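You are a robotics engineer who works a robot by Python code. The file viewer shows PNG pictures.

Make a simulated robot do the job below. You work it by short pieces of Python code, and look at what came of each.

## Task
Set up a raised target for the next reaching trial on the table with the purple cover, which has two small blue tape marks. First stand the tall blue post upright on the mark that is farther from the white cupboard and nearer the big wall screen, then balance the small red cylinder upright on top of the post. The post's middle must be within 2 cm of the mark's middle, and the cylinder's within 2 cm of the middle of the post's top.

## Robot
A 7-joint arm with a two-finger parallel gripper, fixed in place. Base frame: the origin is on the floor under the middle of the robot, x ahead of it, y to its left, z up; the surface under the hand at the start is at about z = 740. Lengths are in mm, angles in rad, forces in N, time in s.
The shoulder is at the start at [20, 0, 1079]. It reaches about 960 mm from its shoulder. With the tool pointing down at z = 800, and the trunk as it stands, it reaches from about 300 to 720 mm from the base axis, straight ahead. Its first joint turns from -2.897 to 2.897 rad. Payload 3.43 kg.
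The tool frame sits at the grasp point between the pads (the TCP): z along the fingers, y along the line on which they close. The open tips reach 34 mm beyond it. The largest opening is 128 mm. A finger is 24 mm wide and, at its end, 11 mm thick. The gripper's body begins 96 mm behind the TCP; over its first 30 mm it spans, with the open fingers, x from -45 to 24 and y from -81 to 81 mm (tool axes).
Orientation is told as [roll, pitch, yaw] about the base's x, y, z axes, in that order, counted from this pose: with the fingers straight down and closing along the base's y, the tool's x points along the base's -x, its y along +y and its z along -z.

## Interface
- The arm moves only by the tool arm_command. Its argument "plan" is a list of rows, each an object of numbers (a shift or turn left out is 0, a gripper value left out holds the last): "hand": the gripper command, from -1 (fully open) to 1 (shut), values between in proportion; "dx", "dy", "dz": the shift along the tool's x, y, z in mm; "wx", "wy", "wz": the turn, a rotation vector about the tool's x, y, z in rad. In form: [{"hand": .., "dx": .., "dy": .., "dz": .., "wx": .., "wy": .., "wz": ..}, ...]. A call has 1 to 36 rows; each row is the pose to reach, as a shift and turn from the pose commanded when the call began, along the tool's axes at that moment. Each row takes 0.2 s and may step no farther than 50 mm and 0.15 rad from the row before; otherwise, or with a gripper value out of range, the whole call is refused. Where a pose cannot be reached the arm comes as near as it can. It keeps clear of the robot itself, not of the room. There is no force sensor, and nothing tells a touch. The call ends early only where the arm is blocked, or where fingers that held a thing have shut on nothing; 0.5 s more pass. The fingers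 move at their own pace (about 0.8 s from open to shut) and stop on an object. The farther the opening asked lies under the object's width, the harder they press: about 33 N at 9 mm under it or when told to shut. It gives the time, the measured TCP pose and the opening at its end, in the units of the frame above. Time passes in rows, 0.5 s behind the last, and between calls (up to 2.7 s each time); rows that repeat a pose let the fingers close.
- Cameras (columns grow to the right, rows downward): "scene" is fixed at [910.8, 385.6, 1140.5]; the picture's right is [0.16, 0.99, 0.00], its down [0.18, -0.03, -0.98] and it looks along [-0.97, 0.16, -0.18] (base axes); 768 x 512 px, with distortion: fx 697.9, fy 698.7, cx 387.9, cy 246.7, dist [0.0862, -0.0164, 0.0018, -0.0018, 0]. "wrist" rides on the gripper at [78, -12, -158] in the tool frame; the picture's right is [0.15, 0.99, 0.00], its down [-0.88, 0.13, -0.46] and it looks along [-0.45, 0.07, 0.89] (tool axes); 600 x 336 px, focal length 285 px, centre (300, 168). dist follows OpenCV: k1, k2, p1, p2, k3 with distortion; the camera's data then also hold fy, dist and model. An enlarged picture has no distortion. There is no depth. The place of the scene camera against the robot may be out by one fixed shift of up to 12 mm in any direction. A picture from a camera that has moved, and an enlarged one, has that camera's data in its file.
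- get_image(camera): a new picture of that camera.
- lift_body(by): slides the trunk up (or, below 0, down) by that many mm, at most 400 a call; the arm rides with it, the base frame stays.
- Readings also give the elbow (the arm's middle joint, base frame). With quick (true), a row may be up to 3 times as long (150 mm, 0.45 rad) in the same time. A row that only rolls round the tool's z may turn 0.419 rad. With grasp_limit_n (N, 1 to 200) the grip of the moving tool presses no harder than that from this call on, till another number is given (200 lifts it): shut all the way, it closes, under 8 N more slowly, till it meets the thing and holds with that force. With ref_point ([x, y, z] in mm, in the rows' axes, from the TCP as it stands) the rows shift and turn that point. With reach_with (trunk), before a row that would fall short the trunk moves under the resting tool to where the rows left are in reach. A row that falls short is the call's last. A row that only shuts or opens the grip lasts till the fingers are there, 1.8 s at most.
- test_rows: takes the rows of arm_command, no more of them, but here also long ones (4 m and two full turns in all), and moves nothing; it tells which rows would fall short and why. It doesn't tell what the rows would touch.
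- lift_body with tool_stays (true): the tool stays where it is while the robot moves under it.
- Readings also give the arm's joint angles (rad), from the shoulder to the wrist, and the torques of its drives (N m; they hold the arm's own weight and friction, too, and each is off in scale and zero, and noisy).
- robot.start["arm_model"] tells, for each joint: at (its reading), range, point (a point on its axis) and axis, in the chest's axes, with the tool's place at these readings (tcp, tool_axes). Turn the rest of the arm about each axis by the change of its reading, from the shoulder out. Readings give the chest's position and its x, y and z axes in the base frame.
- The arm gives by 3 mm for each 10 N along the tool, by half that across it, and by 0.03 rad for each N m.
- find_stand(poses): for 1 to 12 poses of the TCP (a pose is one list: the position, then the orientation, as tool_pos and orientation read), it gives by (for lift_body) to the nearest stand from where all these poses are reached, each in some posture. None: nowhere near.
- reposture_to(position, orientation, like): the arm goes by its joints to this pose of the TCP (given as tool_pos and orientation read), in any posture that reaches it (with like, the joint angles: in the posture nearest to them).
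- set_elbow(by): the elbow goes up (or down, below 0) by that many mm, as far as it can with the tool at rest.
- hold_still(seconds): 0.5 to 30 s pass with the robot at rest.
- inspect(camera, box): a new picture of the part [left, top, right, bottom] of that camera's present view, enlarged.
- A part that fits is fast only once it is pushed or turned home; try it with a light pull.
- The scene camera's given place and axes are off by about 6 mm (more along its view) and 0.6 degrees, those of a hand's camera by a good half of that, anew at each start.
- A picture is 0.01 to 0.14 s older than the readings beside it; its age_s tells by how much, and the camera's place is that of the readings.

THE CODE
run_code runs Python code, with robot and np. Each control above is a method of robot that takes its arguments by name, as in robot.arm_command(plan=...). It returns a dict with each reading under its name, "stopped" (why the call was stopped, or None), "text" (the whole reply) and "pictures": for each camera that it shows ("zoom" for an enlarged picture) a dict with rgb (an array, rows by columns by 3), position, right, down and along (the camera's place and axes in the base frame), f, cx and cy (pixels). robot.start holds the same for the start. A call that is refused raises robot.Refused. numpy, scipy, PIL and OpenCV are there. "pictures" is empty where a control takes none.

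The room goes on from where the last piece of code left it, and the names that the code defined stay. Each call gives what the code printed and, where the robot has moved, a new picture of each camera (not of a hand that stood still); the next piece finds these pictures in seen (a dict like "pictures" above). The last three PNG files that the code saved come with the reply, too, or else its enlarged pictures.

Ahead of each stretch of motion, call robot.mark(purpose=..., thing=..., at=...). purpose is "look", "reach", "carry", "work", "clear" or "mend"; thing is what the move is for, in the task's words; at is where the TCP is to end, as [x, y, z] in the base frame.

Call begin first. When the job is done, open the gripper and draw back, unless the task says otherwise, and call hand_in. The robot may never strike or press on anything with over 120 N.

Request:
begin()

```text
The code runs in /workdir/runs/start0.
time_s: 0.0
tool_pos: [67.3, 386.5, 1109.9]
orientation: [-0.001, 0.0, -0.002]
finger_gap: 128.0
joint angles: [-1.026, 0.037, 0.436, 1.859, -0.016, 1.25, 1.466]
joint torques: [-0.1, -8.91, 0.48, -6.74, 0.07, 0.02, 0.0]
elbow: [30.6, 46.2, 1436.6]
trunk travel left (down, up): [-142.0, 182.0]
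chest position: [0.9, -0.0, 1078.8]
chest axes: [[1.0, 0.0, 0.0], [0.0, 1.0, 0.0], [0.0, 0.0, 1.0]]
at 0 s; pictures: scene, wrist
```

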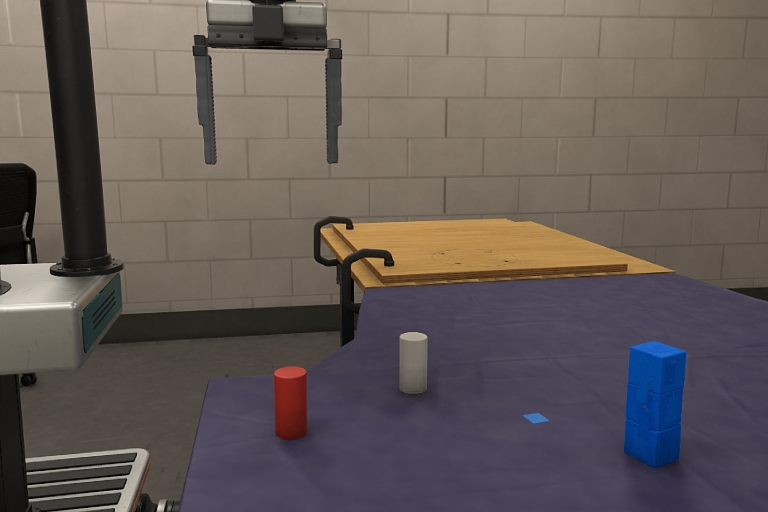

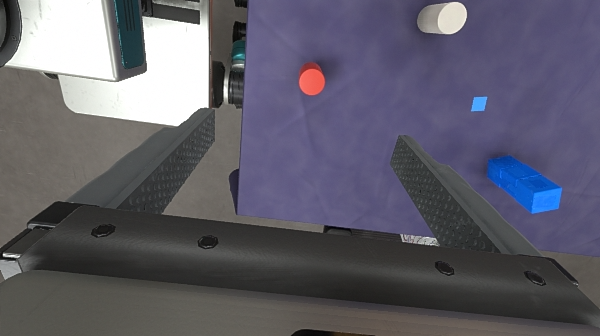

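```python
s=robot.start
for k,v in s.items():
    if k=='pictures':
        for c,p in v.items():
            print(c,{kk:(vv if kk!='rgb' else vv.shape) for kk,vv in p.items()})
    else: print(k,v)
```

```text
stopped None
text time_s: 0.0
tool_pos: [67.3, 386.5, 1109.9]
orientation: [-0.001, 0.0, -0.002]
finger_gap: 128.0
joint angles: [-1.026, 0.037, 0.436, 1.859, -0.016, 1.25, 1.466]
joint torques: [-0.1, -8.91, 0.48, -6.74, 0.07, 0.02, 0.0]
elbow: [30.6, 46.2, 1436.6]
trunk travel left (down, up): [-142.0, 182.0]
chest position: [0.9, -0.0, 1078.8]
chest axes: [[1.0, 0.0, 0.0], [0.0, 1.0, 0.0], [0.0, 0.0, 1.0]]
time_s 0.0
tool_pos [67.3, 386.5, 1109.9]
orientation [-0.001, 0.0, -0.002]
finger_gap 128.0
joint angles [-1.026, 0.037, 0.436, 1.859, -0.016, 1.25, 1.466]
joint torques [-0.1, -8.91, 0.48, -6.74, 0.07, 0.02, 0.0]
elbow [30.6, 46.2, 1436.6]
trunk travel left (down, up) [-142.0, 182.0]
chest position [0.9, -0.0, 1078.8]
chest axes [[1.0, 0.0, 0.0], [0.0, 1.0, 0.0], [0.0, 0.0, 1.0]]
scene {'position': array([ 910.8,  385.6, 1140.5]), 'right': array([0.1632, 0.9866, 0.    ]), 'down': array([ 0.1783, -0.0295, -0.9835]), 'along': array([-0.9704,  0.1605, -0.1807]), 'f': 697.9, 'cx': 387.9, 'cy': 246.7, 'fy': 698.7, 'dist': array([ 0.0862, -0.0164,  0.0018, -0.0018,  0.    ]), 'model': 'radial', 'age_s': 0.041, 'rgb': (512, 768, 3)}
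wrist {'position': array([  -9.4,  377.8, 1269.1]), 'right': array([-0.1465,  0.9892,  0.0014]), 'down': array([0.8806, 0.1297, 0.4559]), 'along': array([ 0.4508,  0.068 , -0.89  ]), 'f': 285.1, 'cx': 300.0, 'cy': 168.0, 'age_s': 0.031, 'rgb': (336, 600, 3)}
arm_model {'at': [-1.02608, 0.03665, 0.43633, 1.85808, -0.01606, 1.24983, 1.4666], 'range': [[-2.86234, 2.86234], [-1.46608, 2.05949], [-2.56563, 2.56563], [0.03491, 2.56563], [-2.86234, 2.86234], [-2.00713, 2.00713], [-3.00197, 3.00197]], 'point': [[20.0, 0.0, -150.0], [20.0, 0.0, 0.0], [22.0, 3.4, 107.9], [30.7, 47.0, 358.6], [43.5, 164.0, 357.4], [66.8, 388.7, 282.5], [66.8, 388.7, 212.5]], 'axis': [[0.0, 0.0, -1.0], [-0.8552, 0.5182, 0.0], [0.019, 0.0313, 0.9993], [-0.994, 0.1085, 0.0155], [0.0981, 0.944, -0.3151], [-0.9946, 0.1035, 0.0003], [-0.0002, 0.0005, -1.0]], 'slides': [False, False, False, False, False, False, False], 'tcp': [66.8, 388.8, 31.5], 'tool_axes': [[-1.0, -0.0006, 0.0002], [-0.0006, 1.0, 0.0005], [-0.0002, 0.0005, -1.0]]}
at 0 s; pictures: none, as the robot has not moved
```

```python
from PIL import Image
import cv2
r=robot.inspect(camera='scene',box=[384,256,768,512]); z1=r['pictures']['zoom']
print({k:(v if k!='rgb' else v.shape) for k,v in z1.items()})
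Image.fromarray(z1['rgb']).save('a.png')
r=robot.inspect(camera='wrist',box=[300,0,600,260]); z2=r['pictures']['zoom']
print({k:(v if k!='rgb' else v.shape) for k,v in z2.items()})
Image.fromarray(z2['rgb']).save('b.png')
r=robot.inspect(camera='wrist',box=[0,0,300,260]); z3=r['pictures']['zoom']
Image.fromarray(z3['rgb']).save('c.png')
```

```text
{'position': array([ 910.8,  385.6, 1140.5]), 'right': array([0.1632, 0.9866, 0.    ]), 'down': array([ 0.1783, -0.0295, -0.9835]), 'along': array([-0.9704,  0.1605, -0.1807]), 'f': 1414.5, 'cx': 10.4, 'cy': -17.9, 'age_s': 0.041, 'rgb': (512, 768, 3)}
{'position': array([  -9.4,  377.8, 1269.1]), 'right': array([-0.1465,  0.9892,  0.0014]), 'down': array([0.8806, 0.1297, 0.4559]), 'along': array([ 0.4508,  0.068 , -0.89  ]), 'f': 368.5, 'cx': 212.3, 'cy': 217.1, 'age_s': 0.031, 'rgb': (336, 600, 3)}
at 0 s; pictures: a.png, b.png, c.png
```

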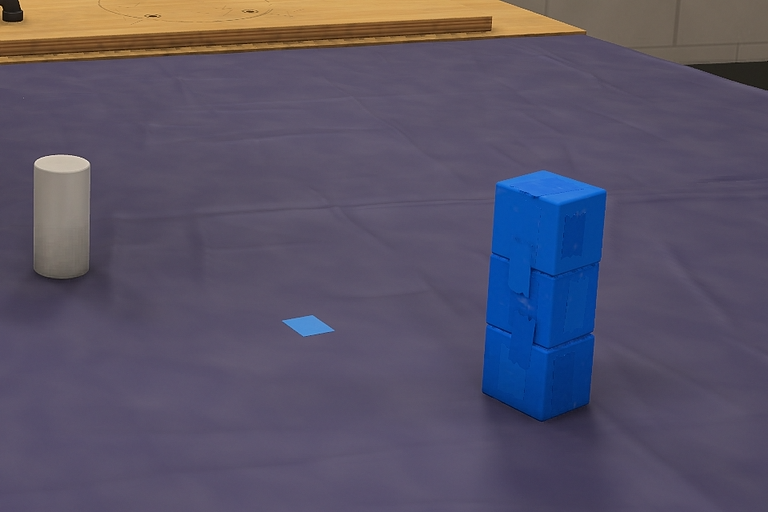

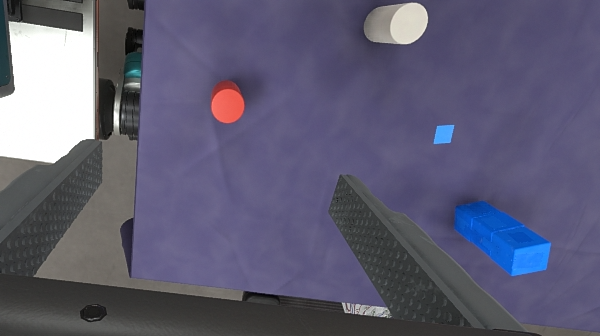

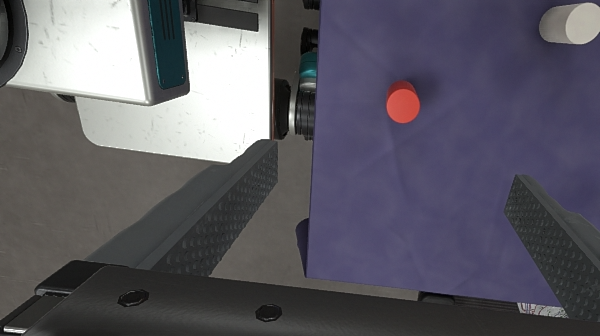

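```python
def ray(p,u,v):
    fy=p.get('fy',p['f'])
    if 'dist' in p and p['dist'] is not None:
        K=np.array([[p['f'],0,p['cx']],[0,fy,p['cy']],[0,0,1]])
        x,y=cv2.undistortPoints(np.array([[[u,v]]],float),K,np.array(p['dist'])).ravel()
    else:
        x,y=(u-p['cx'])/p['f'],(v-p['cy'])/fy
    d=x*np.array(p['right'])+y*np.array(p['down'])+np.array(p['along'])
    return np.array(p['position'],float),d/np.linalg.norm(d)
def onz(p,u,v,z):
    o,d=ray(p,u,v); return o+d*(z-o[2])/d[2]
def proj(p,P):
    P=np.atleast_2d(P)-np.array(p['position'])
    x=P@np.array(p['right']);y=P@np.array(p['down']);z=P@np.array(p['along'])
    x=x/z;y=y/z
    if 'dist' in p and p['dist'] is not None:
        k1,k2,p1,p2,k3=p['dist'];r2=x*x+y*y;k=1+k1*r2+k2*r2**2+k3*r2**3
        x,y=x*k+2*p1*x*y+p2*(r2+2*x*x),y*k+p1*(r2+2*y*y)+2*p2*x*y
    return np.stack([p['f']*x+p['cx'],p.get('fy',p['f'])*y+p['cy']],1)
def tri(*obs):
    A=np.zeros((3,3));b=np.zeros(3);R=[]
    for p,u,v in obs:
        o,d=ray(p,u,v);M=np.eye(3)-np.outer(d,d);A+=M;b+=M@o;R.append((o,M))
    X=np.linalg.solve(A,b)
    return X.round(1),[round(float(np.linalg.norm(M@(X-o))),1) for o,M in R]
S0=s['pictures']['scene'];W0=s['pictures']['wrist']
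print('mark',tri((z1,308.5,325.5),(z2,444,134)))
print('red top',tri((S0,290.5,372),(z2,228,105)))
print('grey top',tri((z1,62,163),(z2,409,22)))
print('post top',tri((z1,551,187),(z2,531,258)))
for z in (740,):
    print(onz(z1,308.5,325.5,z),onz(z2,444,134,z))
# top-down maps
xs=np.arange(-900,700,2.);ys=np.arange(0,1600,2.)
X,Y=np.meshgrid(xs,ys,indexing='ij')
P=np.stack([X.ravel(),Y.ravel(),np.full(X.size,740.)],1)
outs=[]
for p in (S0,W0):
    uv=proj(p,P).astype(np.float32)
    zz=(P-p['position'])@p['along']
    uv[zz<50]=-10
    outs.append(cv2.remap(p['rgb'],uv[:,0].reshape(X.shape),uv[:,1].reshape(X.shape),cv2.INTER_LINEAR))
Image.fromarray(np.hstack(outs)).save('a.png')
```

```text
mark (array([ 74.6, 724.4, 747.9]), [0.5, 0.5])
red top (array([ 66.4, 404.9, 828. ]), [3.2, 3.2])
grey top (array([-45.8, 582.1, 829.4]), [0.7, 0.7])
post top (array([189.5, 820.6, 875.2]), [1.4, 1.4])
[ 58.44298403 730.52621013 740.        ] [ 75.99964677 730.23461206 740.        ]
at 0 s; pictures: a.png
```

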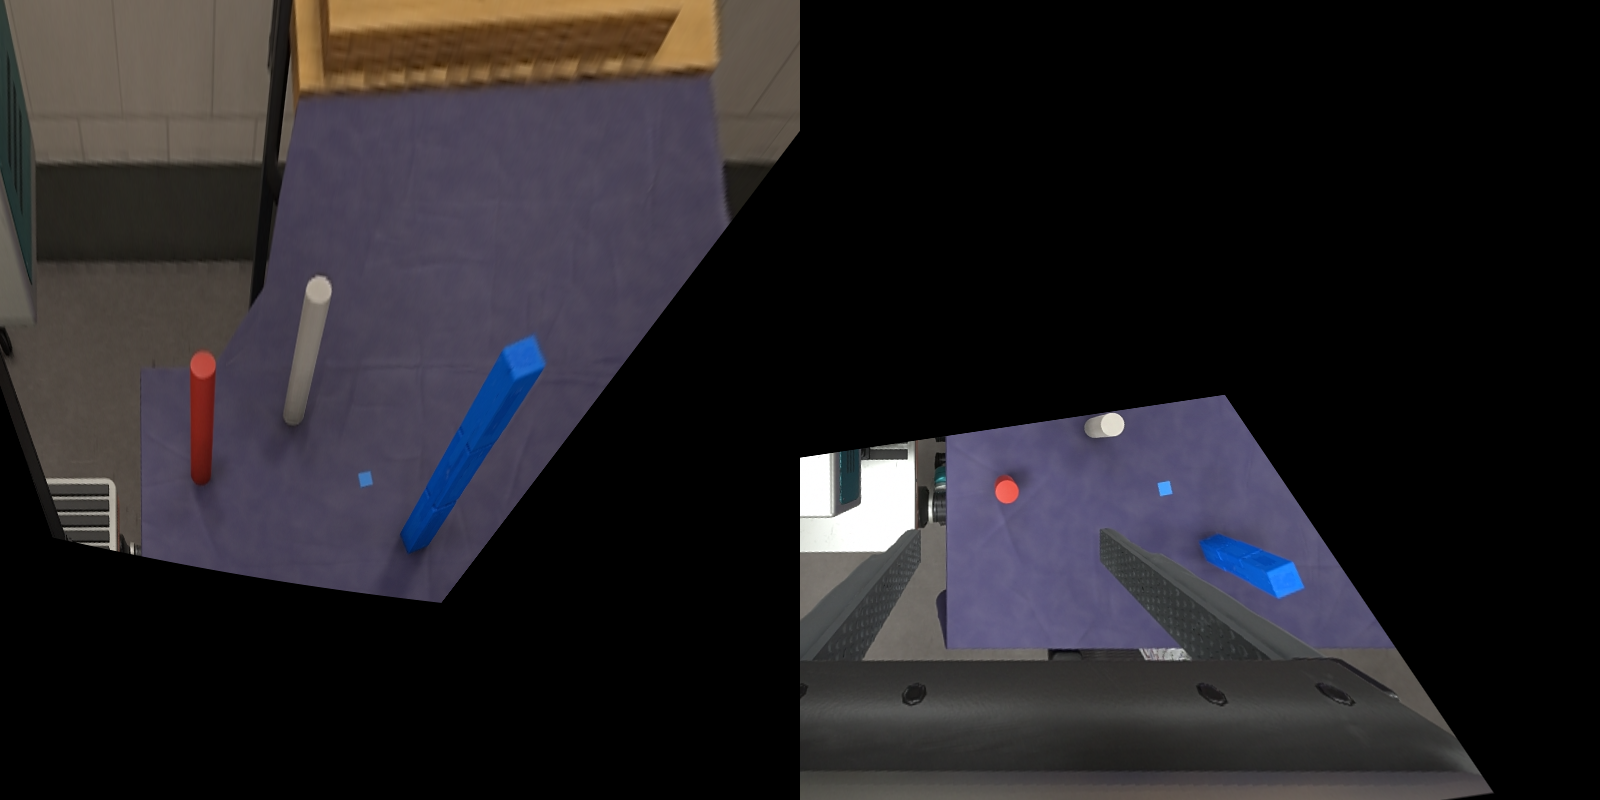

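```python
def zoom(cam,box,name=None):
    z=robot.inspect(camera=cam,box=box)['pictures']['zoom']
    if name: Image.fromarray(z['rgb']).save(name)
    return z
za=zoom('scene',[555,335,765,475],'a.png')
zb=zoom('scene',[255,315,455,448],'b.png')
zc=zoom('wrist',[460,145,590,218],'c.png')
```

```text
at 0 s; pictures: a.png, b.png, c.png
```

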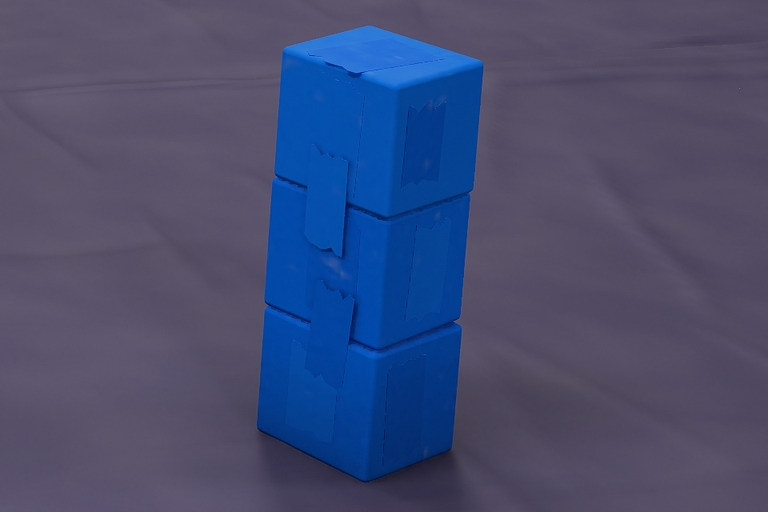

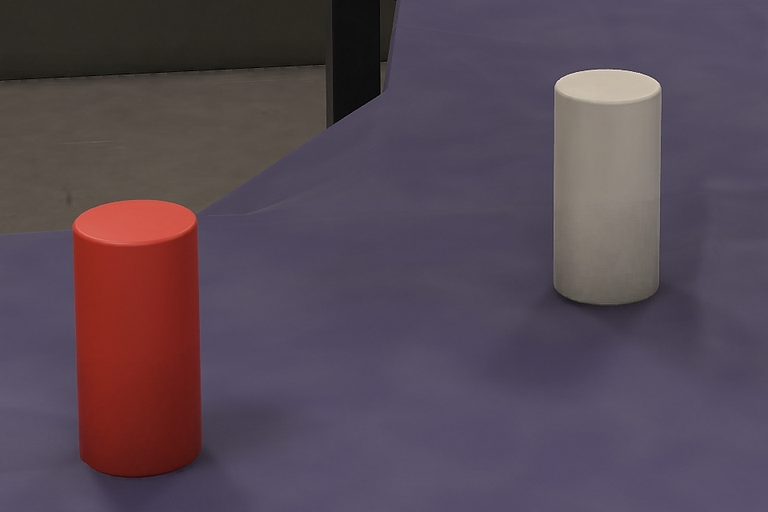

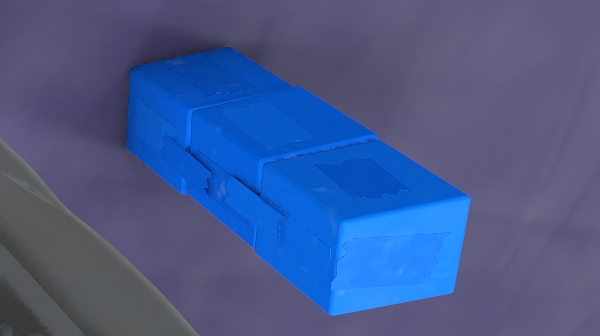

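```python
from scipy.optimize import least_squares
from scipy.spatial.transform import Rotation as Rot, Slerp
def corners(cx,cy,yaw,w,d,z):
    a=np.array([np.cos(yaw),np.sin(yaw),0]);b=np.array([-np.sin(yaw),np.cos(yaw),0])
    c=np.array([cx,cy,z])
    return {'--':c-a*w/2-b*d/2,'-+':c-a*w/2+b*d/2,'++':c+a*w/2+b*d/2,'+-':c+a*w/2-b*d/2}
obs=[(za,'--',1,283,49),(za,'-+',1,367,25),(za,'++',1,484,62),(za,'+-',1,396,91),(za,'--',0,257,429),(za,'+-',0,365,483),(za,'++',0,452,449),
(zc,'--',1,338,222),(zc,'-+',1,471,197),(zc,'++',1,455,291),(zc,'+-',1,330,316),(zc,'--',0,131,67),(zc,'-+',0,228,46),(zc,'+-',0,126,147)]
def res(x):
    o=[]
    for p,k,t,u,v in obs:
        P=corners(*x[:5],x[5]+t*x[6])[k]
        if p is za: P=P+x[7:10]
        o+=list(proj(p,P)[0]-[u,v])
    return np.array(o+list(x[7:10]/5))
f=least_squares(res,[190,820,0.45,43,43,745,130,0,0,0]);print(f.x.round(2),np.degrees(f.x[2]),f.fun.round(1))
am=s['arm_model']
def fk(q,chest=np.array([0.9,0,1078.8]),full=False):
    R=np.eye(3);t=np.zeros(3);pts=[]
    for i in range(7):
        p=np.array(am['point'][i]);a=np.array(am['axis'][i]);a=a/np.linalg.norm(a)
        pts.append(R@p+t+chest)
        Ri=Rot.from_rotvec(a*(q[i]-am['at'][i])).as_matrix()
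        t=R@(p-Ri@p)+t;R=R@Ri
    P=R@np.array(am['tcp'])+t+chest;Rt=R@np.array(am['tool_axes']).T
    return (P,Rt,pts) if full else (P,Rt)
R0=np.diag([-1.,1,-1])
def o2R(o): return Rot.from_euler('xyz',o).as_matrix()@R0
def R2o(R): return Rot.from_matrix(R@R0.T).as_euler('xyz')
print(fk(s['joint angles']),o2R(s['orientation']))
zd=zoom('scene',[255,395,335,448],'a.png')
ze=zoom('wrist',[400,0,500,56],'b.png')
zf=zoom('wrist',[262,50,362,106],'c.png')
```

```text
[ 1.9376e+02  8.2490e+02  4.1000e-01  4.2190e+01  4.3090e+01  7.4071e+02
  1.2970e+02  1.2600e+00 -6.9300e+00  7.7500e+00] 23.4205069510492 [-1.7  1.2  1.1  2.2 -1.   0.6 -0.2 -3.4 -0.2  1.1  1.8 -0.1  0.4 -1.3
  3.2  1.1 -0.7 -0.7 -1.5  0.2 -0.5  0.  -2.5  0.4  2.1 -1.4 -0.4  0.4
  0.3 -1.4  1.6]
(array([  67.80832638,  388.45061552, 1109.85727299]), array([[-9.99999743e-01, -7.85739248e-04, -5.45355790e-04],
       [-7.85157043e-04,  9.99999607e-01, -8.83098979e-04],
       [ 5.46349236e-04, -8.82790472e-04, -9.99999606e-01]])) [[-9.99998000e-01  1.99999767e-03 -1.99999833e-06]
 [ 1.99999867e-03  9.99997500e-01 -9.99997833e-04]
 [ 0.00000000e+00 -9.99999833e-04 -9.99999500e-01]]
at 0 s; pictures: a.png, b.png, c.png
```

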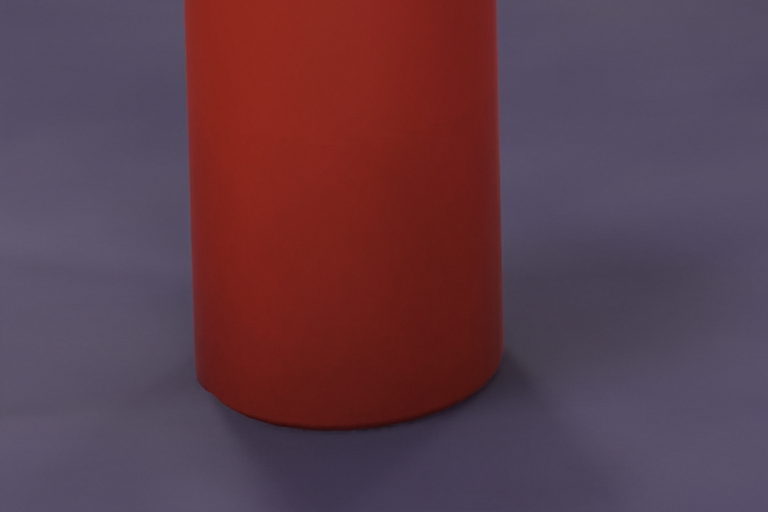

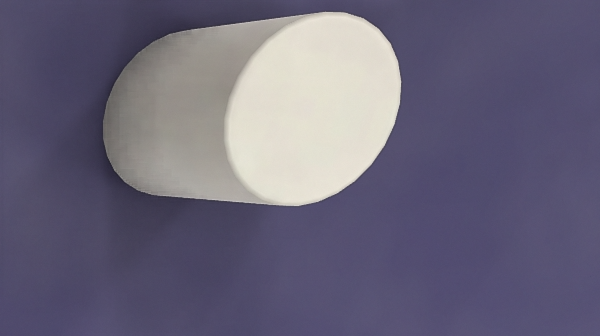

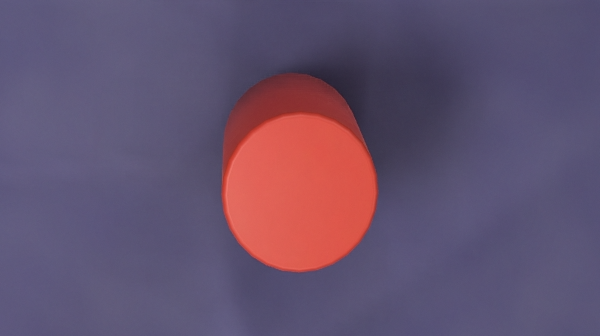

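```python
def Rtool(az,pitch):
    # fingers point along azimuth az, pitch deg below horizontal; camera on the under/robot side
    a,p=np.radians(az),np.radians(pitch)
    z=np.array([np.cos(a)*np.cos(p),np.sin(a)*np.cos(p),-np.sin(p)])
    x=-np.array([np.cos(a)*np.sin(p),np.sin(a)*np.sin(p),np.cos(p)])
    return np.stack([x,np.cross(z,x),z],1)
cmd={'P':np.array(s['tool_pos'],float),'R':o2R(s['orientation'])}
from scipy.ndimage import gaussian_filter1d
def path(wps,start=None,vmax=42,wmax=0.13,smooth=0.6,ramp=2.5):
    st=start or (cmd['P'],cmd['R'])
    W=[(np.array(st[0],float),st[1],vmax)]+[(np.array(w[0],float),w[1],w[2] if len(w)>2 else vmax) for w in wps]
    T=[0]
    for a,b in zip(W[:-1],W[1:]):
        T.append(T[-1]+max(np.linalg.norm(b[0]-a[0])/b[2],Rot.from_matrix(a[1].T@b[1]).magnitude()/wmax,1e-3))
    T=np.array(T);n=600;t=np.linspace(0,T[-1],n)
    P=np.stack([np.interp(t,T,[w[0][i] for w in W]) for i in range(3)],1)
    Q=Slerp(T,Rot.from_matrix([w[1] for w in W]))(np.clip(t,0,T[-1])).as_quat()
    for i in range(1,n):
        if Q[i]@Q[i-1]<0:Q[i]*=-1
    D=np.hstack([P,Q]);E=np.vstack([2*D[0]-D[:0:-1],D,2*D[-1]-D[-2::-1]])
    D=gaussian_filter1d(E,max(min(smooth/T[-1]*n,n/4.1),.1),axis=0)[n-1:2*n-1]
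    N=int(np.ceil(T[-1]+ramp));u=np.linspace(0,N,2001)
    v=np.minimum(1,np.minimum(u,N-u)/ramp);c=np.concatenate([[0],np.cumsum((v[1:]+v[:-1])/2)]);c/=c[-1]
    tt=np.interp(np.arange(1,N+1),u,c)*T[-1]
    D=np.stack([np.interp(tt,t,D[:,i]) for i in range(7)],1)
    return [(d[:3],Rot.from_quat(d[3:]).as_matrix()) for d in D]
def rows(ps,hand=None):
    out=[]
    for i,(P,R) in enumerate(ps):
        d=cmd['R'].T@(P-cmd['P']);w=Rot.from_matrix(cmd['R'].T@R).as_rotvec()
        r=dict(zip(['dx','dy','dz','wx','wy','wz'],map(float,list(d)+list(w))))
        if hand is not None:
            h=hand[i] if hasattr(hand,'__len__') else hand
            if h is not None:r['hand']=float(h)
        out.append(r)
    return out
def go(ps,hand=None,**kw):
    r=robot.arm_command(plan=rows(ps,hand),**kw);print(r['text'])
    if r['stopped']: print('STOPPED',r['stopped']);cmd['P']=np.array(r['tool_pos'],float);cmd['R']=o2R(r['orientation'])
    else: cmd['P'],cmd['R']=ps[-1]
    print('err',(np.array(r['tool_pos'])-cmd['P']).round(1),Rot.from_matrix(o2R(r['orientation'])@cmd['R'].T).as_rotvec().round(3))
    return r
lo,hi=np.array(am['range']).T
def iksim(ps,q):
    q=np.array(q,float);out=[]
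    for P,R in ps:
        q0=q.copy()
        def rs(x):
            p,r=fk(x);return np.concatenate([(p-P)/10,Rot.from_matrix(r@R.T).as_rotvec()*30,(x-q0)*.3])
        q=least_squares(rs,np.clip(q,lo+1e-4,hi-1e-4),bounds=(lo,hi)).x;out.append(q)
    return np.array(out)
Rg=Rtool(113.4,45);G=np.array([193,824,838.])
L=([190,640,1060],Rtool(85,27))
ps=path([L]);print(len(ps));print(robot.test_rows(plan=rows(ps))['text'])
ps2=path([(G-115*Rg[:,2],Rg),(G,Rg)],start=L);print(len(ps2));print(robot.test_rows(plan=rows((ps+ps2)[-36:]))['text'])
np.set_printoptions(suppress=True,linewidth=150)
print(iksim(ps+ps2,s['joint angles']).round(2))
```

```text
17
every row is in reach
10
every row is in reach
[[-1.03  0.03  0.44  1.87 -0.03  1.24  1.46]
 [-1.03  0.04  0.44  1.87 -0.06  1.19  1.43]
 [-1.04  0.05  0.45  1.87 -0.12  1.12  1.38]
 [-1.05  0.05  0.46  1.89 -0.18  1.03  1.33]
 [-1.05  0.06  0.46  1.91 -0.25  0.94  1.28]
 [-1.05  0.07  0.46  1.93 -0.31  0.84  1.24]
 [-1.05  0.08  0.45  1.95 -0.38  0.73  1.2 ]
 [-1.05  0.1   0.45  1.98 -0.46  0.62  1.17]
 [-1.05  0.11  0.43  2.   -0.55  0.5   1.15]
 [-1.05  0.14  0.41  2.02 -0.66  0.39  1.15]
 [-1.09  0.17  0.35  2.03 -0.82  0.26  1.2 ]
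 [-1.21  0.2   0.18  2.04 -1.07  0.13  1.34]
 [-1.62  0.25 -0.33  2.04 -0.86 -0.08  1.07]
 [-1.66  0.31 -0.42  2.02 -0.8  -0.24  0.93]
 [-1.64  0.37 -0.45  2.   -0.8  -0.38  0.85]
 [-1.62  0.42 -0.46  1.98 -0.81 -0.46  0.8 ]
 [-1.61  0.43 -0.46  1.97 -0.81 -0.49  0.79]
 [-1.58  0.45 -0.44  1.94 -0.87 -0.5   0.83]
 [-1.52  0.52 -0.41  1.86 -1.04 -0.52  0.94]
 [-1.47  0.63 -0.4   1.72 -1.28 -0.58  1.12]
 [-1.44  0.76 -0.43  1.54 -1.48 -0.68  1.28]
 [-1.41  0.91 -0.46  1.32 -1.63 -0.79  1.42]
 [-1.38  1.06 -0.48  1.1  -1.72 -0.88  1.53]
 [-1.37  1.19 -0.49  0.92 -1.75 -0.89  1.61]
 [-1.37  1.31 -0.5   0.73 -1.76 -0.88  1.71]
 [-1.35  1.41 -0.52  0.56 -1.79 -0.88  1.81]
 [-1.34  1.46 -0.53  0.48 -1.8  -0.88  1.86]]
at 0 s; pictures: scene, wrist
```

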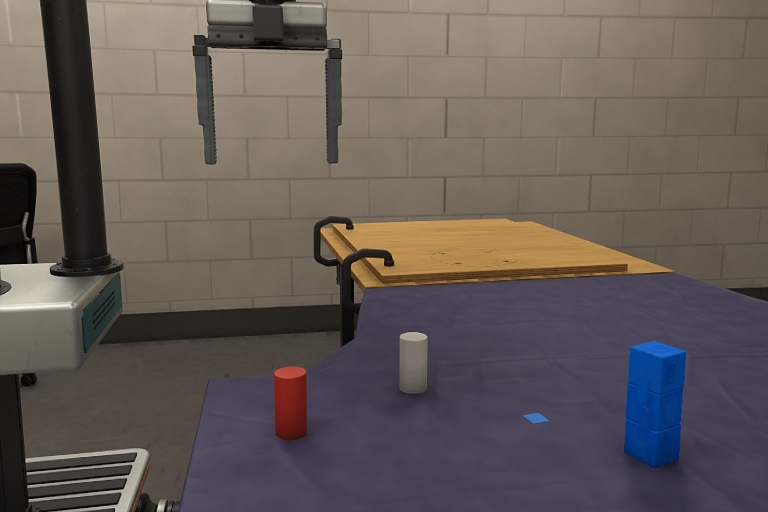

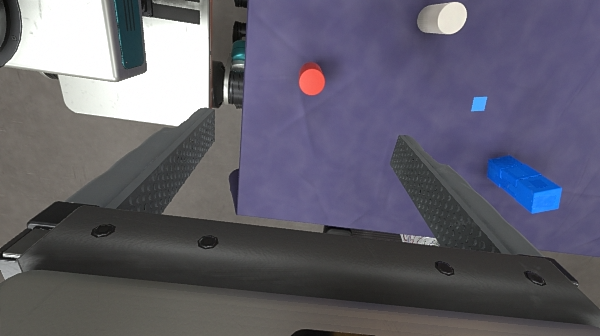

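```python
L=([200,650,1050],Rtool(88,27))
robot.mark(purpose='reach',thing='tall blue post',at=[200,650,1050])
r1=go(path([L]),hand=-1)
```

```text
time_s: 6.1
tool_pos: [198.1, 651.9, 1049.6]
orientation: [0.001, -1.099, 1.541]
finger_gap: 128.0
joint angles: [-0.291, 0.901, 1.269, 1.908, -2.365, 0.374, 1.576]
joint torques: [0.4, -14.4, 7.79, -5.06, -0.48, -0.05, -0.06]
elbow: [288.0, 116.5, 1292.4]
joints allow a turn about the tool's z of: [2.618, -5.236]
trunk travel left (down, up): [-142.0, 182.0]
chest position: [0.9, -0.0, 1079.1]
chest axes: [[1.0, 0.0, 0.0], [0.0, 1.0, 0.0], [0.0, 0.0, 1.0]]
err [-1.9  1.9 -0.4] [-0.001  0.     0.006]
at 6 s; pictures: scene, wrist
```

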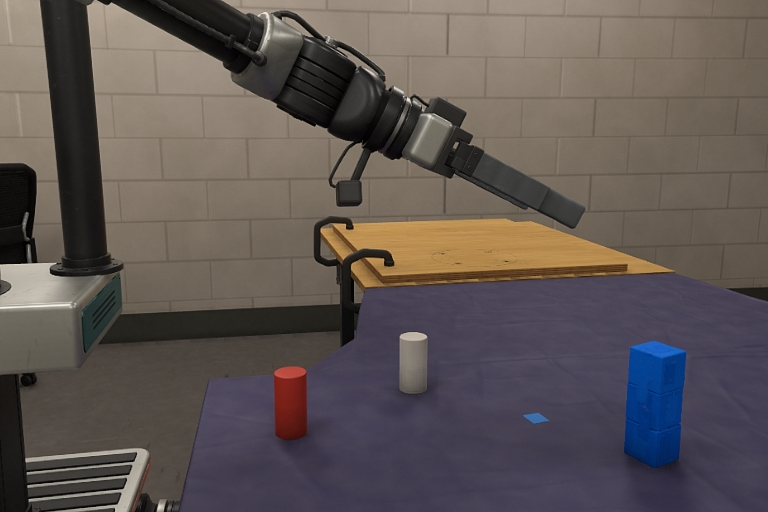

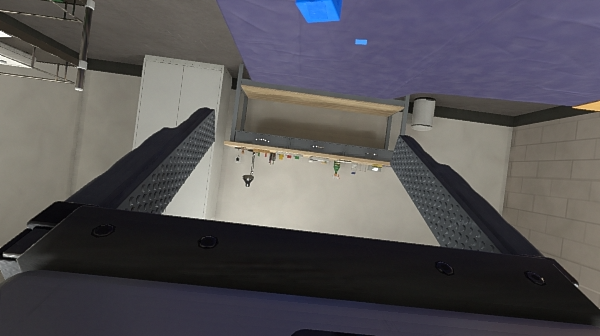

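```python
W1=seen['wrist'];S1=seen['scene']
m2=onz(W1,361,42,742);print('mark2',m2,'in scene px',proj(S0,m2+[1,-7,7]))
print('mark1 in this view',proj(W1,[75,728,742]))
c1,c2=onz(W1,146,55,0),onz(W1,224,65,0);print('cupboard',c1,c2)
c=(c1+c2)/2
print(np.linalg.norm((c-m2)[:2]),np.linalg.norm(c[:2]-[75,728]))
Image.fromarray(W1['rgb'][::-1,::-1]).resize((1200,672),Image.LANCZOS).save('a.png')
zg=zoom('wrist',[280,0,400,67],'b.png')
zh=zoom('wrist',[0,20,330,215]);Image.fromarray(zh['rgb'][::-1,::-1]).save('c.png')
```

```text
mark2 [  76.42312522 1138.70005356  742.        ] in scene px [[819.50607525 401.80210632]]
mark1 in this view [[ 477.69345542 -157.6833333 ]]
cupboard [1983.28452123 3791.69837574    0.        ] [1087.58192352 3752.67109094    0.        ]
3010.6398028053864 3376.3776281263786
at 6 s; pictures: a.png, b.png, c.png
```

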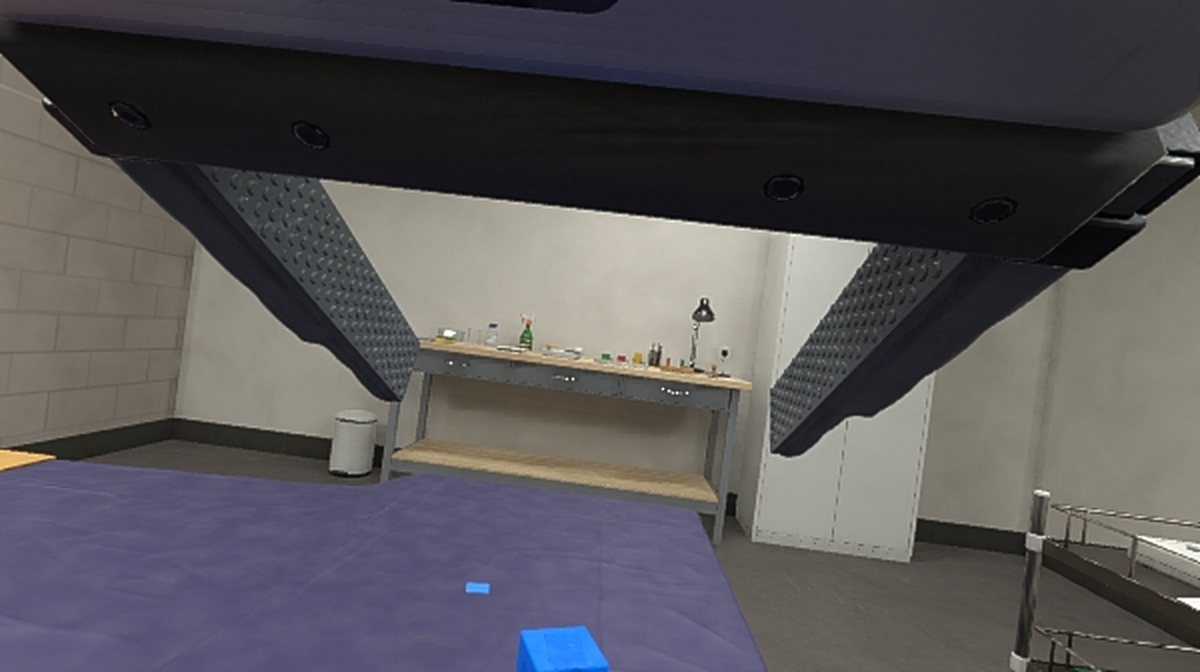

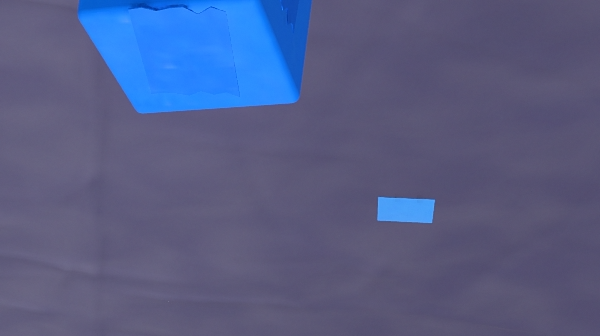

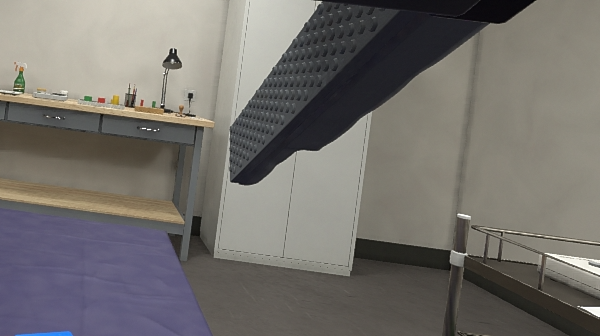

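```python
obs+= [(zg,'+-',1,78,18),(zg,'++',1,138,114),(zg,'-+',1,299,102)]
zm_s=zoom('scene',[480,380,594,456],'a.png')
def blob(p,lo_=40):
    im=p['rgb'].astype(int);m=((im[...,2]-im[...,0])>70).astype(np.uint8)
    n,l,st,ce=cv2.connectedComponentsWithStats(m);return [(ce[i].round(1),st[i,4]) for i in range(1,n) if st[i,4]>lo_]
print(blob(zm_s),blob(z2))
# bundle with small mount errors of both cameras
def adj(p,e):
    q=dict(p);B=np.stack([p['right'],p['down'],p['along']],1)
    B2=B@Rot.from_rotvec(e[3:6]).as_matrix()
    q['position']=p['position']+B@e[:3];q['right'],q['down'],q['along']=B2.T;return q
def isS(p): return abs(p['position'][0]-910.8)<1
mobs=[(zm_s,*blob(zm_s)[0][0]),(z2,*blob(z2)[0][0])]
def res2(x):
    es,ew=x[9:15],x[15:21];o=[]
    for p,k,t,u,v in obs:
        P=corners(*x[:5],x[5]+t*x[6])[k]
        o+=list((proj(adj(p,es if isS(p) else ew),P)[0]-[u,v])/p['f']*np.linalg.norm(P-p['position'])/0.8)
    for p,u,v in mobs:
        P=np.array([x[7],x[8],x[5]])
        o+=list((proj(adj(p,es if isS(p) else ew),P)[0]-[u,v])/p['f']*np.linalg.norm(P-p['position'])/0.8)
    return np.array(o+list(es/[6,6,8,.007,.007,.007])+list(ew/[2,2,2.5,.004,.004,.004])+[(x[5]-740)/5])
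f=least_squares(res2,[193,824,.41,43,43,741,130,75,728]+[0]*12,x_scale='jac');print(f.x.round(3),np.degrees(f.x[2]),f.fun.round(1))
az=np.degrees(f.x[2])+90
Rg=Rtool(az,45);G=np.array([f.x[0],f.x[1],840.])-8*Rg[:,2]
PG=G-95*Rg[:,2]
ps=path([(PG,Rg),(G,Rg)]);print(robot.test_rows(plan=rows(ps))['text']);print(iksim(ps,r1['joint angles']).round(2),G,PG)
```

```text
[(array([377.3, 257.2]), np.int32(7067))] [(array([135. ,  72.1]), np.int32(51)), (array([443.3, 133.9]), np.int32(357)), (array([502.4, 238.2]), np.int32(4399))]
[ 147.584  512.352    0.328    7.657    9.311 1084.991   55.202  109.304  407.121 -104.426 -139.664  204.234    0.153   -0.178   -0.018   40.034
   72.398   85.419   -0.036   -0.148    0.054] 18.816389890578005 [ 27.7  21.2  10.4  29.4 -24.   17.8  -5.3   8.   36.6 -20.9   5.2 -36.9 -13.1 -25.9   3.   17.1   6.   18.    7.   15.1   3.2  13.8 -22.2 -19.9
 -23.5 -19.7 -20.8 -25.7  19.5  16.9   4.9  -4.  -33.8   0.5 -39.9   5.8  34.7   2.9 -17.4 -23.3  25.5  21.9 -25.5  -2.6  20.   36.2  34.2  -9.
 -37.1  13.6  69. ]
every row is in reach
[[-0.27  0.9   1.28  1.93 -2.37  0.37  1.58]
 [-0.23  0.88  1.27  1.99 -2.37  0.33  1.56]
 [-0.16  0.86  1.27  2.06 -2.38  0.27  1.54]
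 [-0.1   0.84  1.25  2.14 -2.4   0.21  1.51]
 [-0.04  0.82  1.23  2.2  -2.42  0.15  1.48]
 [-0.    0.8   1.2   2.26 -2.45  0.08  1.45]
 [ 0.02  0.79  1.16  2.3  -2.48  0.04  1.41]
 [-0.04  0.84  1.1   2.3  -2.51  0.07  1.39]
 [-0.14  0.94  1.05  2.24 -2.52  0.14  1.38]
 [-0.2   1.    1.03  2.2  -2.53  0.18  1.37]
 [-0.21  1.02  1.02  2.19 -2.54  0.19  1.37]] [149.40866463 506.99747917 845.65685425] [171.07509907 443.41237385 912.83199846]
at 6 s; pictures: scene, wrist, a.png
```

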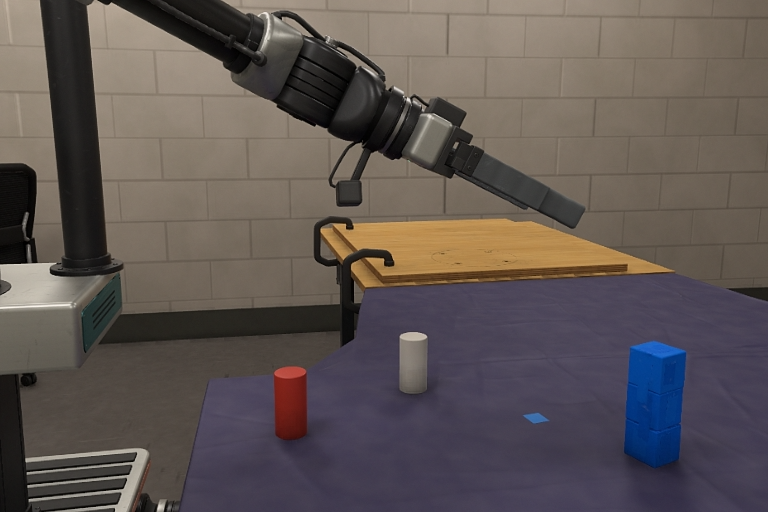

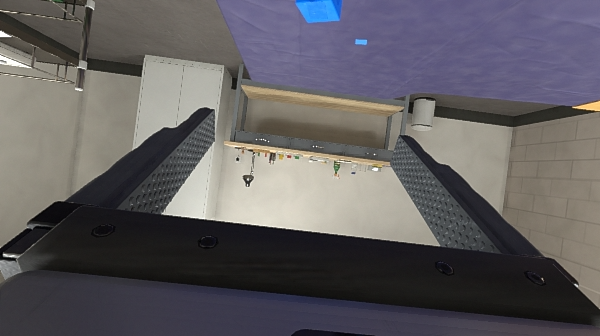

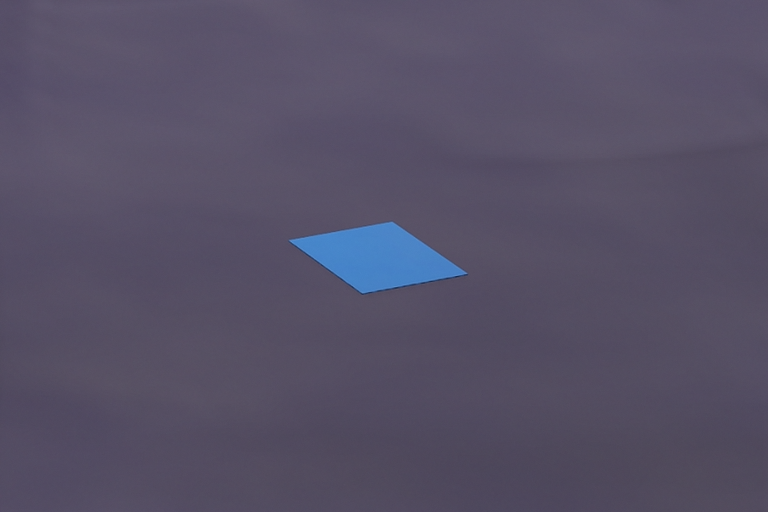

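```python
mobs=[(zm_s,377.6,257.4),(z2,443.3,133.9)]
f=least_squares(res2,[193,824,.41,43,43,741,130,75,728]+[0]*12,x_scale='jac');print(f.x.round(3),np.degrees(f.x[2]),f.fun.round(1))
az=np.degrees(f.x[2])+90
Rg=Rtool(az,45);G=np.array([f.x[0],f.x[1],838.])-8*Rg[:,2]
PG=G-95*Rg[:,2]
ps=path([(PG,Rg),(G,Rg)]);print(robot.test_rows(plan=rows(ps))['text']);print(iksim(ps,r1['joint angles']).round(2),G,PG)
zt=zoom('scene',[420,100,630,240],'a.png')
```

```text
[197.442 820.297   0.408  42.09   42.766 737.501 129.99   79.916 724.938   2.198   5.147   1.64   -0.007   0.001   0.001  -1.399   1.628   3.082
   0.001  -0.005   0.   ] 23.355905584216185 [-0.4  0.5  0.6  0.8 -0.4  0.3  0.1 -1.2 -0.1  0.4  0.7  0.1 -0.2 -0.6  1.7  0.6 -0.7 -0.3 -1.   0.4 -0.2  0.1 -1.5  0.   1.4 -1.1  0.1 -0.  -0.3
 -0.1  0.6  0.1 -0.3  0.4 -0.2 -0.3  0.1  0.2  0.4  0.9  0.2 -1.   0.1  0.1 -0.7  0.8  1.2  0.2 -1.3  0.1 -0.5]
every row is in reach
[[-0.31  0.89  1.24  1.89 -2.35  0.34  1.55]
 [-0.4   0.86  1.09  1.8  -2.28  0.19  1.5 ]
 [-0.62  0.81  0.78  1.64 -2.3  -0.07  1.57]
 [-0.8   0.87  0.53  1.44 -2.42 -0.29  1.7 ]
 [-0.92  0.99  0.39  1.2  -2.53 -0.49  1.79]
 [-1.01  1.12  0.32  0.98 -2.59 -0.6   1.85]
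 [-1.07  1.24  0.29  0.8  -2.61 -0.65  1.9 ]
 [-1.12  1.33  0.26  0.65 -2.63 -0.68  1.95]
 [-1.13  1.37  0.25  0.59 -2.63 -0.7   1.97]] [199.68481892 815.10393354 843.65685425] [226.31583223 753.43312091 910.83199846]
at 6 s; pictures: scene, wrist, a.png
```

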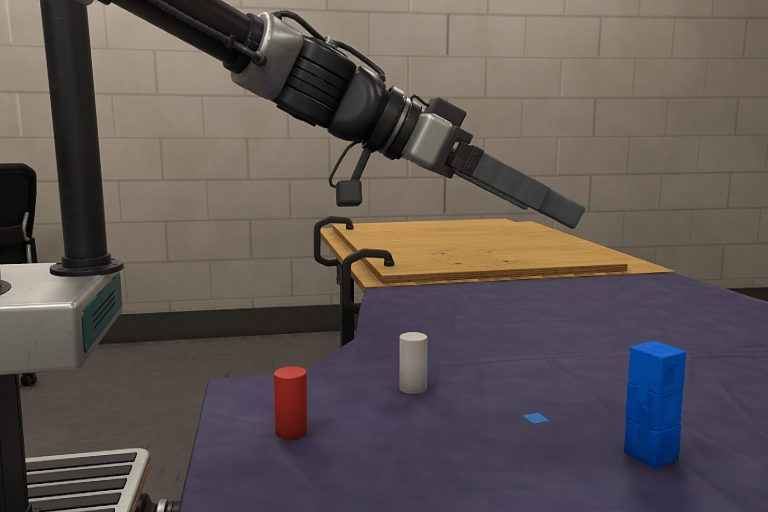

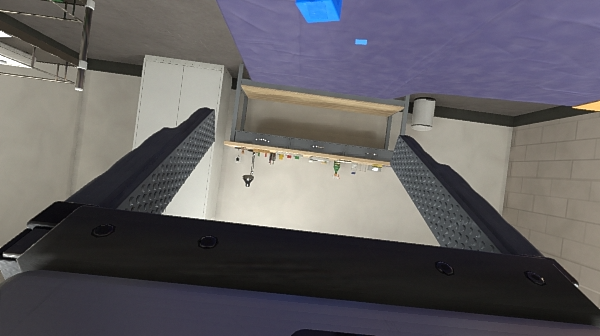

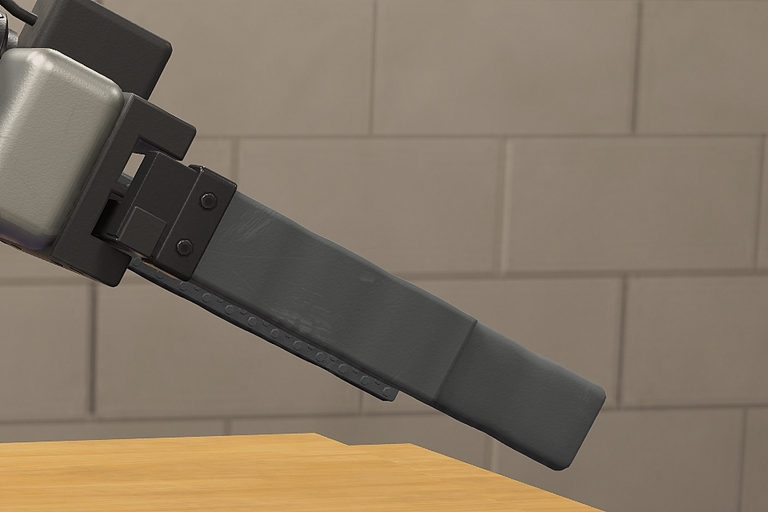

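```python
robot.mark(purpose='reach',thing='tall blue post',at=[float(v) for v in G.round()])
ps=path([(PG,Rg)],vmax=38,ramp=2)
r2=go(ps,hand=np.linspace(-1,-0.45,len(ps)+1)[1:])
zi=zoom('scene',[558,280,768,470],'a.png')
zj=zoom('wrist',[170,0,440,151],'b.png')
```

```text
time_s: 8.0
tool_pos: [225.6, 756.3, 911.4]
orientation: [0.0, -0.784, 1.981]
finger_gap: 93.3
joint angles: [-1.033, 1.059, 0.215, 1.023, -2.454, -0.651, 1.782]
joint torques: [-0.45, -22.89, 1.78, -7.23, 0.45, 0.26, 0.02]
elbow: [182.5, 289.4, 1225.8]
joints allow a turn about the tool's z of: [1.396, -4.887]
trunk travel left (down, up): [-142.0, 182.0]
chest position: [0.9, -0.0, 1079.1]
chest axes: [[1.0, 0.0, 0.0], [0.0, 1.0, 0.0], [0.0, 0.0, 1.0]]
err [-0.7  2.9  0.6] [-0.001 -0.001  0.003]
at 8 s; pictures: scene, wrist, a.png, b.png
```

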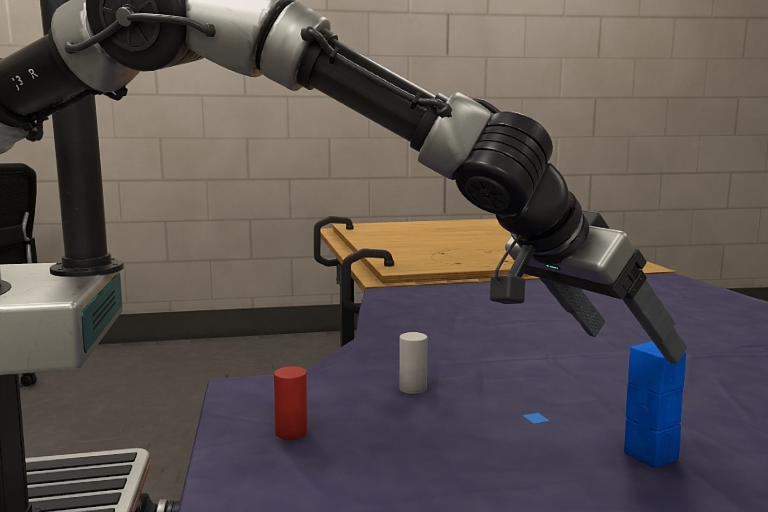

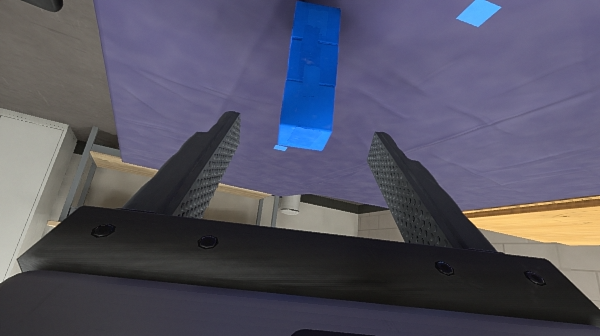

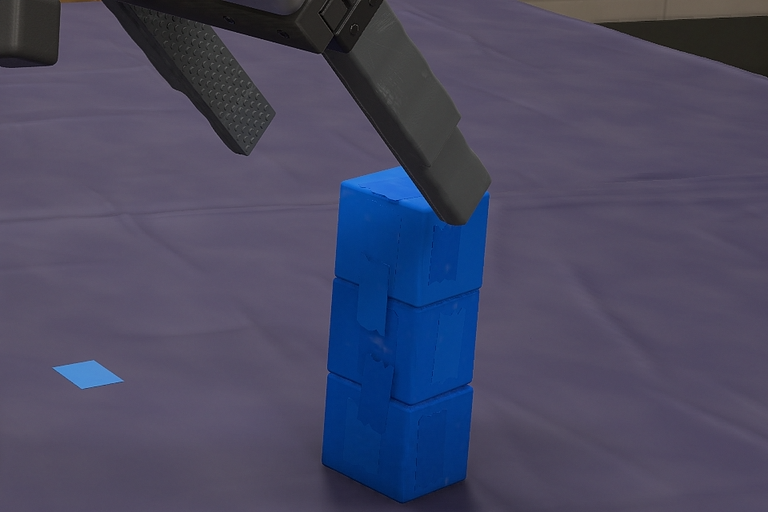

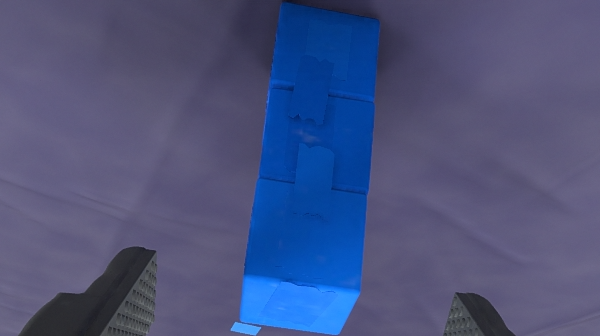

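```python
zk=zoom('wrist',[430,0,530,56],'a.png');print(blob(zk))
obs+=[(zj,'+-',0,281,1),(zj,'--',0,381,19),(zj,'+-',1,243,273),(zj,'--',1,361,291),(zj,'++',1,239,322),(zj,'-+',1,338,336)]
mobs.append((zk,*max(blob(zk),key=lambda b:b[1])[0]))
def tp(r,v): return np.array(r['tool_pos'])+o2R(r['orientation'])@np.array(v,float)
g=r2['finger_gap']/2
fobs=[(zj,tp(r2,[12,-g,34]),157,251),(zj,tp(r2,[12,g,34]),456,292),(zi,tp(r2,[12,g,34]),248,155),(zi,tp(r2,[-12,g,34]),275,113),
(z3,tp(s,[12,-64,34]),277.5,140),(z2,tp(s,[12,64,34]),339.5,175),(zt,tp(r1,[0,-73,34]),588,433)]
for p,P,u,v in fobs: print(proj(p,P).round(1),u,v)
def res3(x):
    es,ew=x[9:15],x[15:21];o=[]
    for p,P,u,v in fobs:
        o+=list((proj(adj(p,es if isS(p) else ew),P)[0]-[u,v])/p['f']*np.linalg.norm(P-p['position'])/(1.5 if isS(p) else .8))
    return np.concatenate([o,res2(x)])
for fn in (res2,res3):
    f=least_squares(fn,[193,824,.41,43,43,741,130,75,728]+[0]*12,x_scale='jac');print(f.x.round(3),np.degrees(f.x[2]),f.fun.round(1))
```

```text
[(array([291.2,  75.3]), np.int32(24295))]
[[146.3 259.9]] 157 251
[[436.5 301.3]] 456 292
[[249. 181.]] 248 155
[[277.9 136.7]] 275 113
[[267.3 145.4]] 277.5 140
[[323.4 178.5]] 339.5 175
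[[579.4 469.4]] 588 433
[200.027 816.541   0.403  42.393  42.868 739.883 130.225  82.304 721.523  -1.084   3.299  -2.05   -0.007   0.001   0.001  -3.781   3.739   0.902
   0.002  -0.008   0.003] 23.068781052917764 [-0.7  0.2  0.6  0.6 -0.2  0.3 -0.  -1.2 -0.4  0.4  0.5  0.3 -0.  -0.3  1.7  0.5 -0.4 -0.4 -0.7  0.8 -0.3  0.4 -1.6 -0.2  1.4 -1.3 -0.1  0.2 -0.6
 -0.9  0.3 -0.3  0.2 -0.3  0.7  0.6 -0.8 -0.2  0.2  1.3 -1.   0.5  0.5 -0.4  0.1 -0.8  0.1 -0.3 -0.4  0.4  0.2  0.6 -0.2  0.5 -0.3 -1.   0.1  0.1
 -1.9  1.9  0.4  0.4 -2.   0.8 -0. ]
[199.939 817.262   0.401  42.414  42.944 738.607 130.29   82.004 722.294  -3.696   5.429  -1.902  -0.006   0.004  -0.001  -4.71    2.692   2.344
   0.002  -0.006   0.005] 22.99929417256356 [ 2.4  0.4  0.1  0.2 -0.2  0.4  0.4 -0.2 -0.6  0.7 -3.2 -1.3 -1.4  0.4 -0.4  0.2  0.8  0.7 -0.   0.4  0.3 -1.3 -0.4  0.3  0.5  0.2 -0.2 -0.3  2.1
  0.5 -0.2 -0.4 -0.6  0.7 -0.   0.4 -1.9 -0.   1.1 -1.2 -0.4  0.4 -0.5 -1.4  0.3 -0.8  0.3 -0.7  0.6  0.5 -0.9 -0.3  0.4  1.5 -0.7  0.7  0.6 -0.2
  0.2 -0.5 -0.  -0.5 -0.4  0.5  0.2  0.7 -0.6  0.9 -0.2 -0.8  0.6 -0.1 -2.4  1.3  0.9  0.5 -1.4  1.2 -0.3]
at 8 s; pictures: a.png
```

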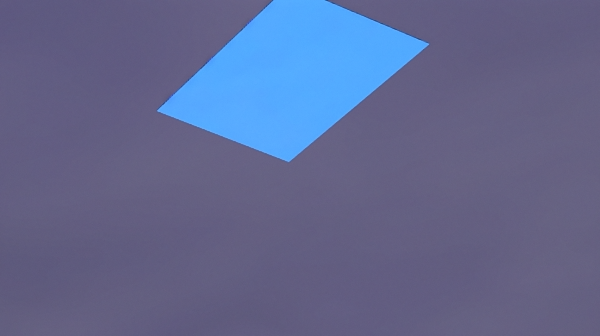

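```python
X=f.x.copy();es,ew=X[9:15],X[15:21]
post=np.array([200.,817.]);mark=np.array([82.2,722.]);ZT=739.3
off=np.array([-1.,2.5,0.3])
Rg=Rtool(112.9,45);G=np.array([*post,836.])-6*Rg[:,2]
robot.mark(purpose='reach',thing='tall blue post',at=[float(v) for v in G.round()])
ps=path([(G-off,Rg)],vmax=28,ramp=2)
n=len(ps);ps+= [ps[-1]]
r3=go(ps,hand=[-0.45]*n+[1],grasp_limit_n=28)
zl=zoom('scene',[558,300,768,480],'a.png')
```

```text
time_s: 11.2
tool_pos: [200.3, 813.9, 840.2]
orientation: [-0.002, -0.787, 1.974]
finger_gap: 43.6
joint angles: [-1.168, 1.36, 0.122, 0.609, -2.461, -0.709, 1.904]
joint torques: [-0.22, -25.71, 1.37, -7.31, 0.59, 0.38, -0.04]
elbow: [157.3, 331.8, 1117.2]
joints allow a turn about the tool's z of: [1.222, -4.887]
trunk travel left (down, up): [-142.0, 182.0]
chest position: [0.9, -0.0, 1079.1]
chest axes: [[1.0, 0.0, 0.0], [0.0, 1.0, 0.0], [0.0, 0.0, 1.0]]
err [-2.4  3.3  0.3] [ 0.002 -0.001  0.002]
at 11 s; pictures: scene, wrist, a.png
```

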